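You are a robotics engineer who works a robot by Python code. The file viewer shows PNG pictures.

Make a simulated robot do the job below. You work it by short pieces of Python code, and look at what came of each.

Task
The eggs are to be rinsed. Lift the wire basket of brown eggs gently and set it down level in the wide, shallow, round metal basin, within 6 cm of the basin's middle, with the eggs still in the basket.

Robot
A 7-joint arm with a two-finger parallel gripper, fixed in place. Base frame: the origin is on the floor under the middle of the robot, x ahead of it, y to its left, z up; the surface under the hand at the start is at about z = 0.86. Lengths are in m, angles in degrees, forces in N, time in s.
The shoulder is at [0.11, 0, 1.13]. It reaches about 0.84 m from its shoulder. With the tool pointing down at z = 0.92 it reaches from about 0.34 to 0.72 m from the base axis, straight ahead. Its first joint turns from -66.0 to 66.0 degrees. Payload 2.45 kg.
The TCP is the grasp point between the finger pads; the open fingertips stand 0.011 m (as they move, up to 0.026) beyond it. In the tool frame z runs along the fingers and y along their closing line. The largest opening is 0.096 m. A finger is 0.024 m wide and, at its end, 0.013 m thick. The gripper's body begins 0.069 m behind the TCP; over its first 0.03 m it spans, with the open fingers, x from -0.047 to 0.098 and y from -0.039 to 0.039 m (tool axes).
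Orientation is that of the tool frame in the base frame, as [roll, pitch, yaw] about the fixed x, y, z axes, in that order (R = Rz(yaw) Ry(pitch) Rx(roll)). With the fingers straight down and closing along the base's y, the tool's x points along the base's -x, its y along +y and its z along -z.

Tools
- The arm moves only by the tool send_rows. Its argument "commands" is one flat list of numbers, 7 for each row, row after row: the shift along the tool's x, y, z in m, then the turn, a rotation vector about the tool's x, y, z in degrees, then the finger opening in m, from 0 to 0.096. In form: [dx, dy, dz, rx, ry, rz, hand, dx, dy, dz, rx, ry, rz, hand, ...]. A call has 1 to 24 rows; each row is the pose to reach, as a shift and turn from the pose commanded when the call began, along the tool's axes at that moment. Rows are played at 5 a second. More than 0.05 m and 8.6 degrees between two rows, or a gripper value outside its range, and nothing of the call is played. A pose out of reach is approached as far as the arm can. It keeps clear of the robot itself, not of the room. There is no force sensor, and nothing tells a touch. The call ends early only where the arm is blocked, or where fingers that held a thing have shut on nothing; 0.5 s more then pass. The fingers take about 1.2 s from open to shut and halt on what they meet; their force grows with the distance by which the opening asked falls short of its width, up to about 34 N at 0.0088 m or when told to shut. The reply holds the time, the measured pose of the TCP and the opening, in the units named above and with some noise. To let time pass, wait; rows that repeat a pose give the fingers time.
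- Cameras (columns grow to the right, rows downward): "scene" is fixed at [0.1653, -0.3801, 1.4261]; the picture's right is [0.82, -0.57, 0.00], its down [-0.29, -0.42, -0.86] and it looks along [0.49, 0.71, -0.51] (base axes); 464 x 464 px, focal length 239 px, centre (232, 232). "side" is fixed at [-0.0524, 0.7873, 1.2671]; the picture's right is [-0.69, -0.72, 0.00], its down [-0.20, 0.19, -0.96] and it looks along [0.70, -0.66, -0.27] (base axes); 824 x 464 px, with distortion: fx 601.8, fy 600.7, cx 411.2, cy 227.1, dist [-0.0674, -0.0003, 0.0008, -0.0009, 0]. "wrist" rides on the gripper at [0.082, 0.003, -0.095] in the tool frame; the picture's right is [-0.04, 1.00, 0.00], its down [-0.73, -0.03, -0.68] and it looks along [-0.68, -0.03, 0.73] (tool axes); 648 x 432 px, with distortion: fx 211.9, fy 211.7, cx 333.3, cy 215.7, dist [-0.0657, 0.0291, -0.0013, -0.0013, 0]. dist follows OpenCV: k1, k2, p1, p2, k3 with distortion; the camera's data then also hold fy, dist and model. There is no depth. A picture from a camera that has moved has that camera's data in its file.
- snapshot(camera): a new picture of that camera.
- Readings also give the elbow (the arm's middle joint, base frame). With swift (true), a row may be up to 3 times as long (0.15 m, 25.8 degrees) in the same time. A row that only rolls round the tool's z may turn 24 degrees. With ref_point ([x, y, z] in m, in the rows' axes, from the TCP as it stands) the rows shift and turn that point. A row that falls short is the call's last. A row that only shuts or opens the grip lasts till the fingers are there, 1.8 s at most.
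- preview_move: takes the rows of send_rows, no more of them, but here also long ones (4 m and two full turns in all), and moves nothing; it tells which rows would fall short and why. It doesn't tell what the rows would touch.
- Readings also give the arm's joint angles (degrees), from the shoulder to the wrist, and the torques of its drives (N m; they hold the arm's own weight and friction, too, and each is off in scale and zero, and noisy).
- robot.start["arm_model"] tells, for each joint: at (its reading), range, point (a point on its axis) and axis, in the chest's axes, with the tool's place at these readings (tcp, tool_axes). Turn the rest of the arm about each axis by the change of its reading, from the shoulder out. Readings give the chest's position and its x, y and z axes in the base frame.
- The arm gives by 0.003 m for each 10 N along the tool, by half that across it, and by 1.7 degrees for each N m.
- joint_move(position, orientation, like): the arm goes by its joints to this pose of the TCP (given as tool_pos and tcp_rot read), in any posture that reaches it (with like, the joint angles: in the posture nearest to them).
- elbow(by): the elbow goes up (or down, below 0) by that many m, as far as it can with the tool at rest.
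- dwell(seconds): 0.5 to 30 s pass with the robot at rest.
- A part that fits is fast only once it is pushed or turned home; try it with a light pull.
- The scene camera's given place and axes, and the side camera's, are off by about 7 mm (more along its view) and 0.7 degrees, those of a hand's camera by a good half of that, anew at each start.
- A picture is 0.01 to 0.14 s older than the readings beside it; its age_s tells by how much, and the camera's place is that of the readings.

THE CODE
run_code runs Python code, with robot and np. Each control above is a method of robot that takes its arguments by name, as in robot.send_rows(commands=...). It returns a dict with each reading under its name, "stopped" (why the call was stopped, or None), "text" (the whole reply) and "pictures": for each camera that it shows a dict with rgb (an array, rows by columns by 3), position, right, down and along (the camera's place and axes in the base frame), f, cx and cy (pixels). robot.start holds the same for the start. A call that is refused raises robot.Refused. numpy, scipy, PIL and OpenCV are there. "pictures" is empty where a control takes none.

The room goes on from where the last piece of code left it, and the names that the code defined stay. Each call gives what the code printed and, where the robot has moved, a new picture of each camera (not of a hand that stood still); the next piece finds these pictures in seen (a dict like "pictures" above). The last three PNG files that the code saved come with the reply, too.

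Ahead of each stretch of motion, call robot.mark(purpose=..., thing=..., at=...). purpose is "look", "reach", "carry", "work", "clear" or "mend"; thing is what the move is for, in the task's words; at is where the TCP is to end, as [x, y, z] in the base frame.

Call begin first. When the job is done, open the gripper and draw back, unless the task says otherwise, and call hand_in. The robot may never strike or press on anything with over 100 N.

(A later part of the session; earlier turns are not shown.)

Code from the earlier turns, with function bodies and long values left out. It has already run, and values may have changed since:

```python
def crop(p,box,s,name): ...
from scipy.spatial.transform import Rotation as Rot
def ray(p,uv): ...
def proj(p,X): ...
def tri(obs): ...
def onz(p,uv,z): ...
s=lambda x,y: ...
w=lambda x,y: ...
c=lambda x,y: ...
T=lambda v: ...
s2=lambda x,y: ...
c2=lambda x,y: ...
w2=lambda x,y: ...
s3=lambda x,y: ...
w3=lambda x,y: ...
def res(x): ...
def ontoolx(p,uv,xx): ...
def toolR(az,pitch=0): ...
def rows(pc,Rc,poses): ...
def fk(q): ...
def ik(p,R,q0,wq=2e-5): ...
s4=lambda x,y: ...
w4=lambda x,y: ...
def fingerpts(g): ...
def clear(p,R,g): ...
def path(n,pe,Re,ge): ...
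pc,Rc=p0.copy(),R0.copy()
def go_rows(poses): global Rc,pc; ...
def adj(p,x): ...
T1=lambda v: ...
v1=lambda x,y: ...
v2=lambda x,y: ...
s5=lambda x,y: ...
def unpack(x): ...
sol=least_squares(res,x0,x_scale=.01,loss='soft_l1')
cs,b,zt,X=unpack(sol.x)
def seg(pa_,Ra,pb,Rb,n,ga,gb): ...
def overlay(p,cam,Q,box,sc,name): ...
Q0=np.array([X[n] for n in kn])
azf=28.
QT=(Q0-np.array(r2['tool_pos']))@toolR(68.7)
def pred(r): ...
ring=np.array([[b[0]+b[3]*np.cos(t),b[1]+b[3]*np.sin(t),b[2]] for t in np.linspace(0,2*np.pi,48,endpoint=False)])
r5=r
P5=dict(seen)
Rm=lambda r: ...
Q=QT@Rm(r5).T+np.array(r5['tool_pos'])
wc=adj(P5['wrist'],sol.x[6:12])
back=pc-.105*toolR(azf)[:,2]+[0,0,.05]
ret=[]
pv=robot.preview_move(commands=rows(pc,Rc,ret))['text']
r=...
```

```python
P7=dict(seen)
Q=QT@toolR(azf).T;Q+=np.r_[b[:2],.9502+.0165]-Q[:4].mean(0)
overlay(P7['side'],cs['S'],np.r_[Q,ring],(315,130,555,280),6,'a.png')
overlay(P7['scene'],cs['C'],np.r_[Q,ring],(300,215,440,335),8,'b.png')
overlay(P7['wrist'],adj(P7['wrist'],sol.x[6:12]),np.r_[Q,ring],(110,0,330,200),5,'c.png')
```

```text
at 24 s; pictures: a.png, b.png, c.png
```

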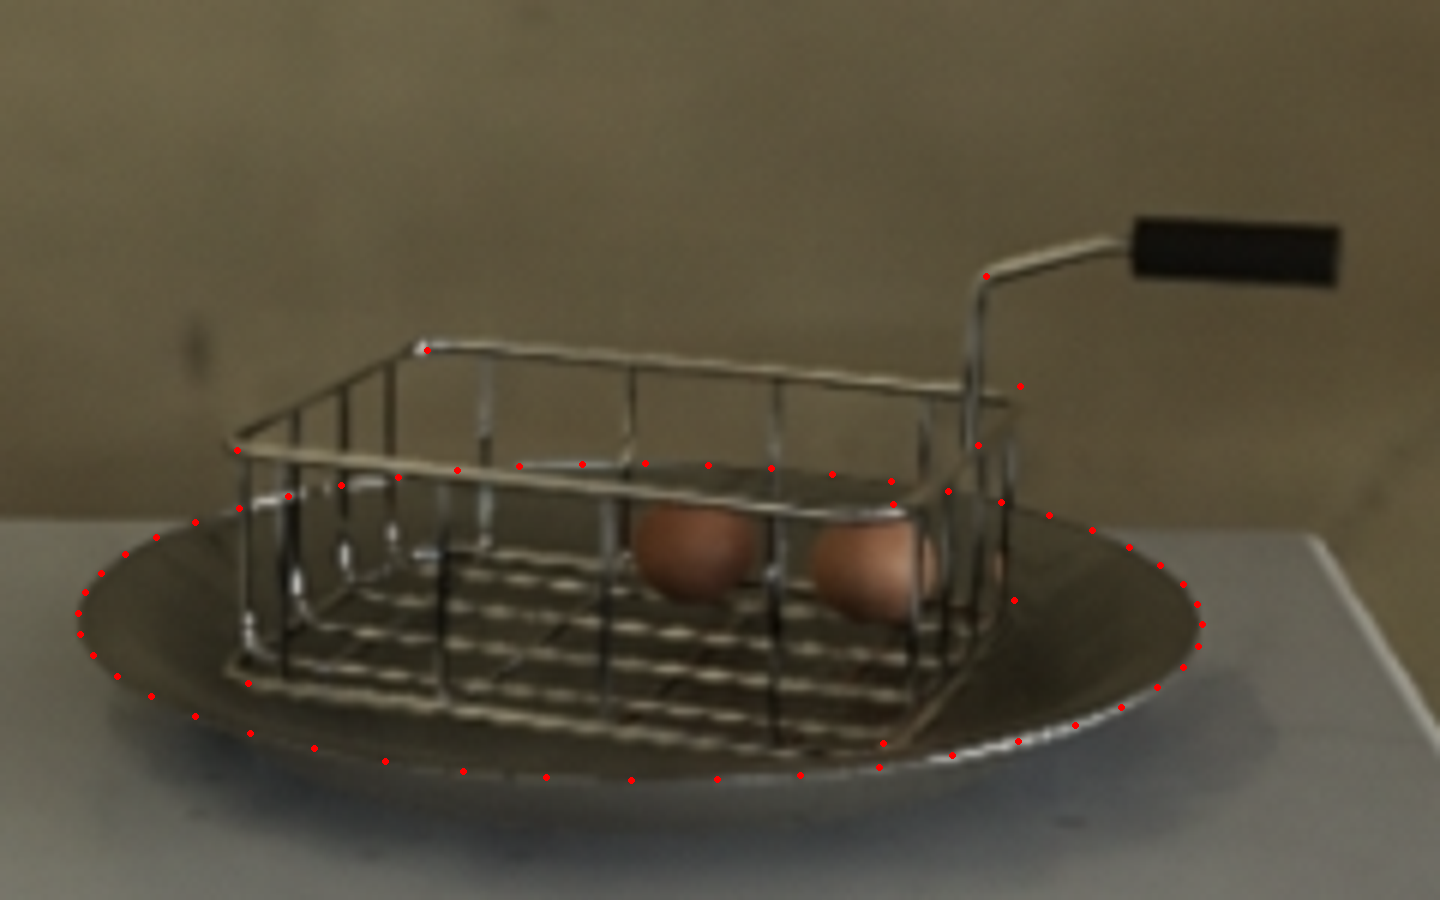

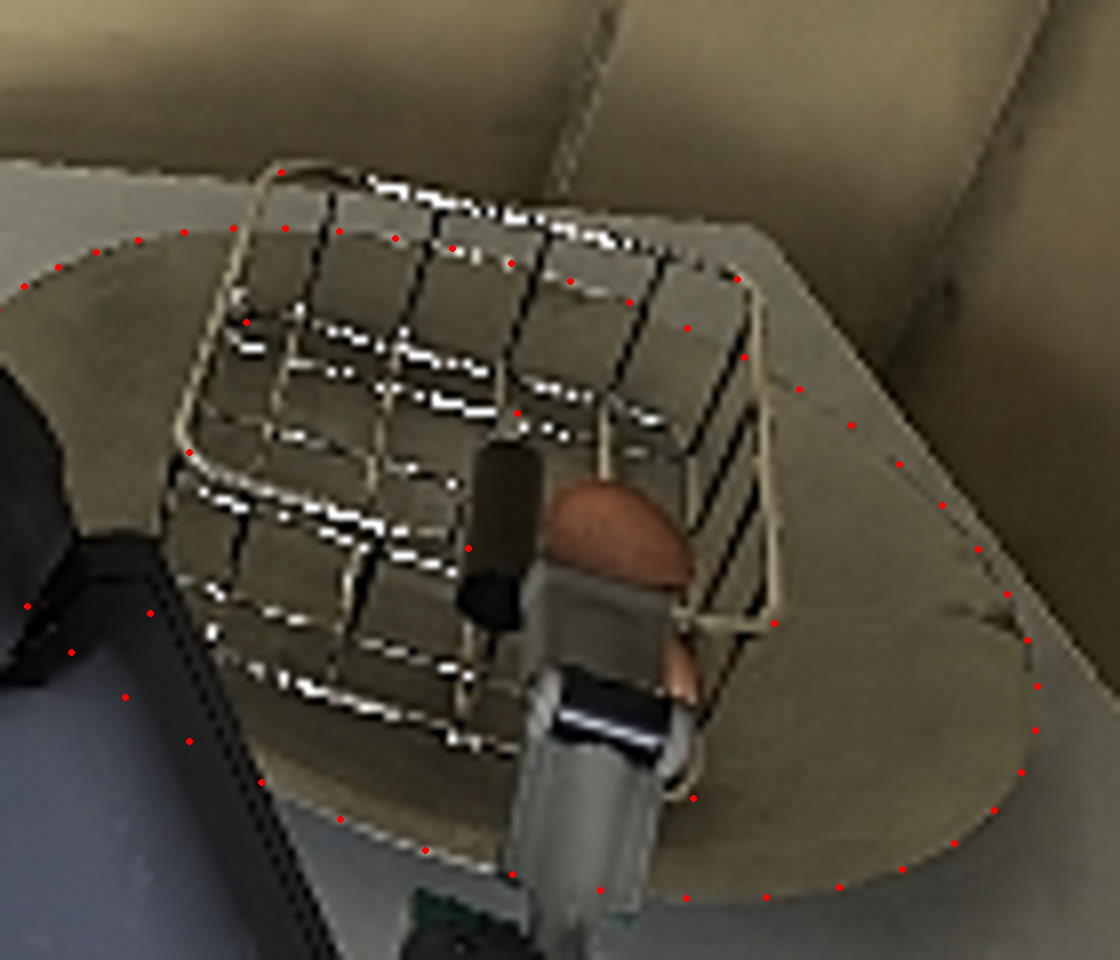

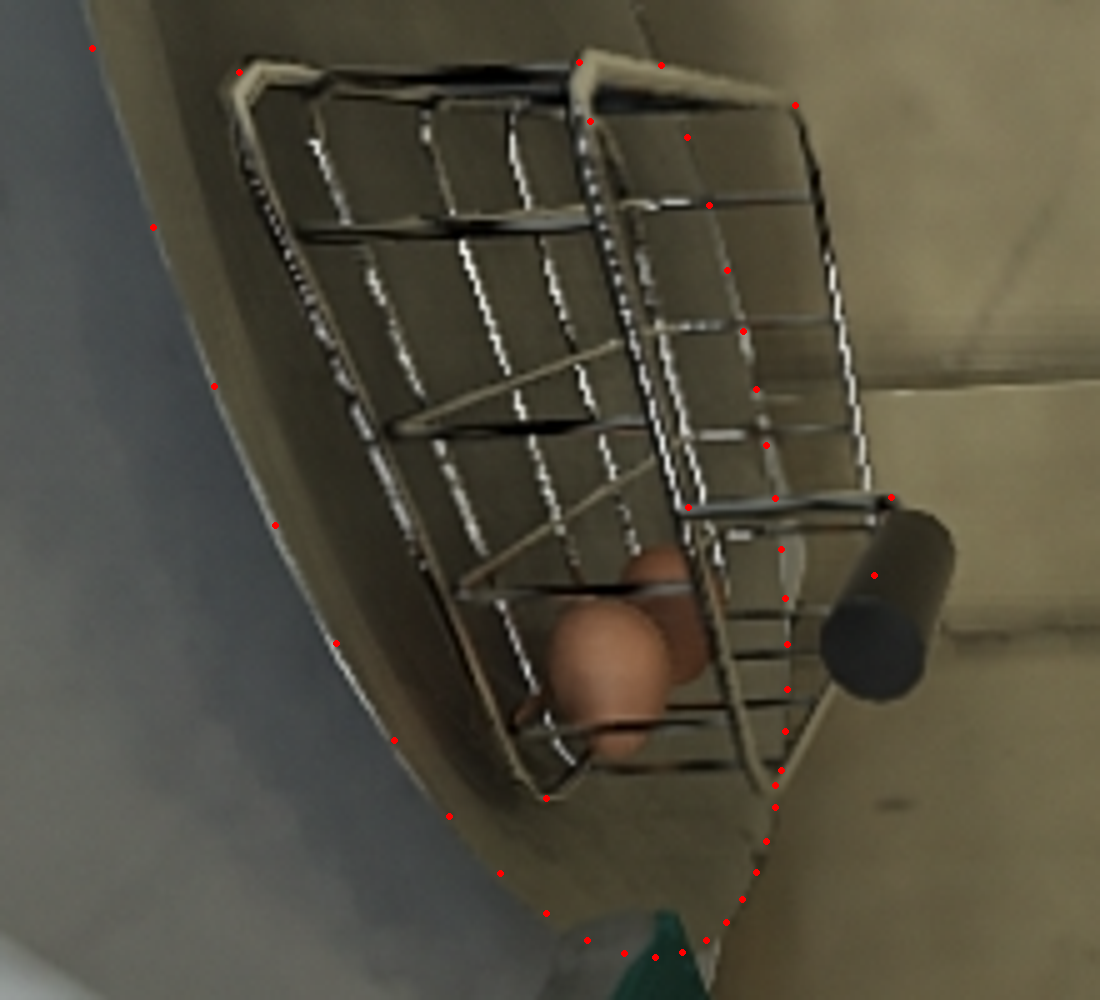

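Request:
hand_in()

```text
Handed in.
```

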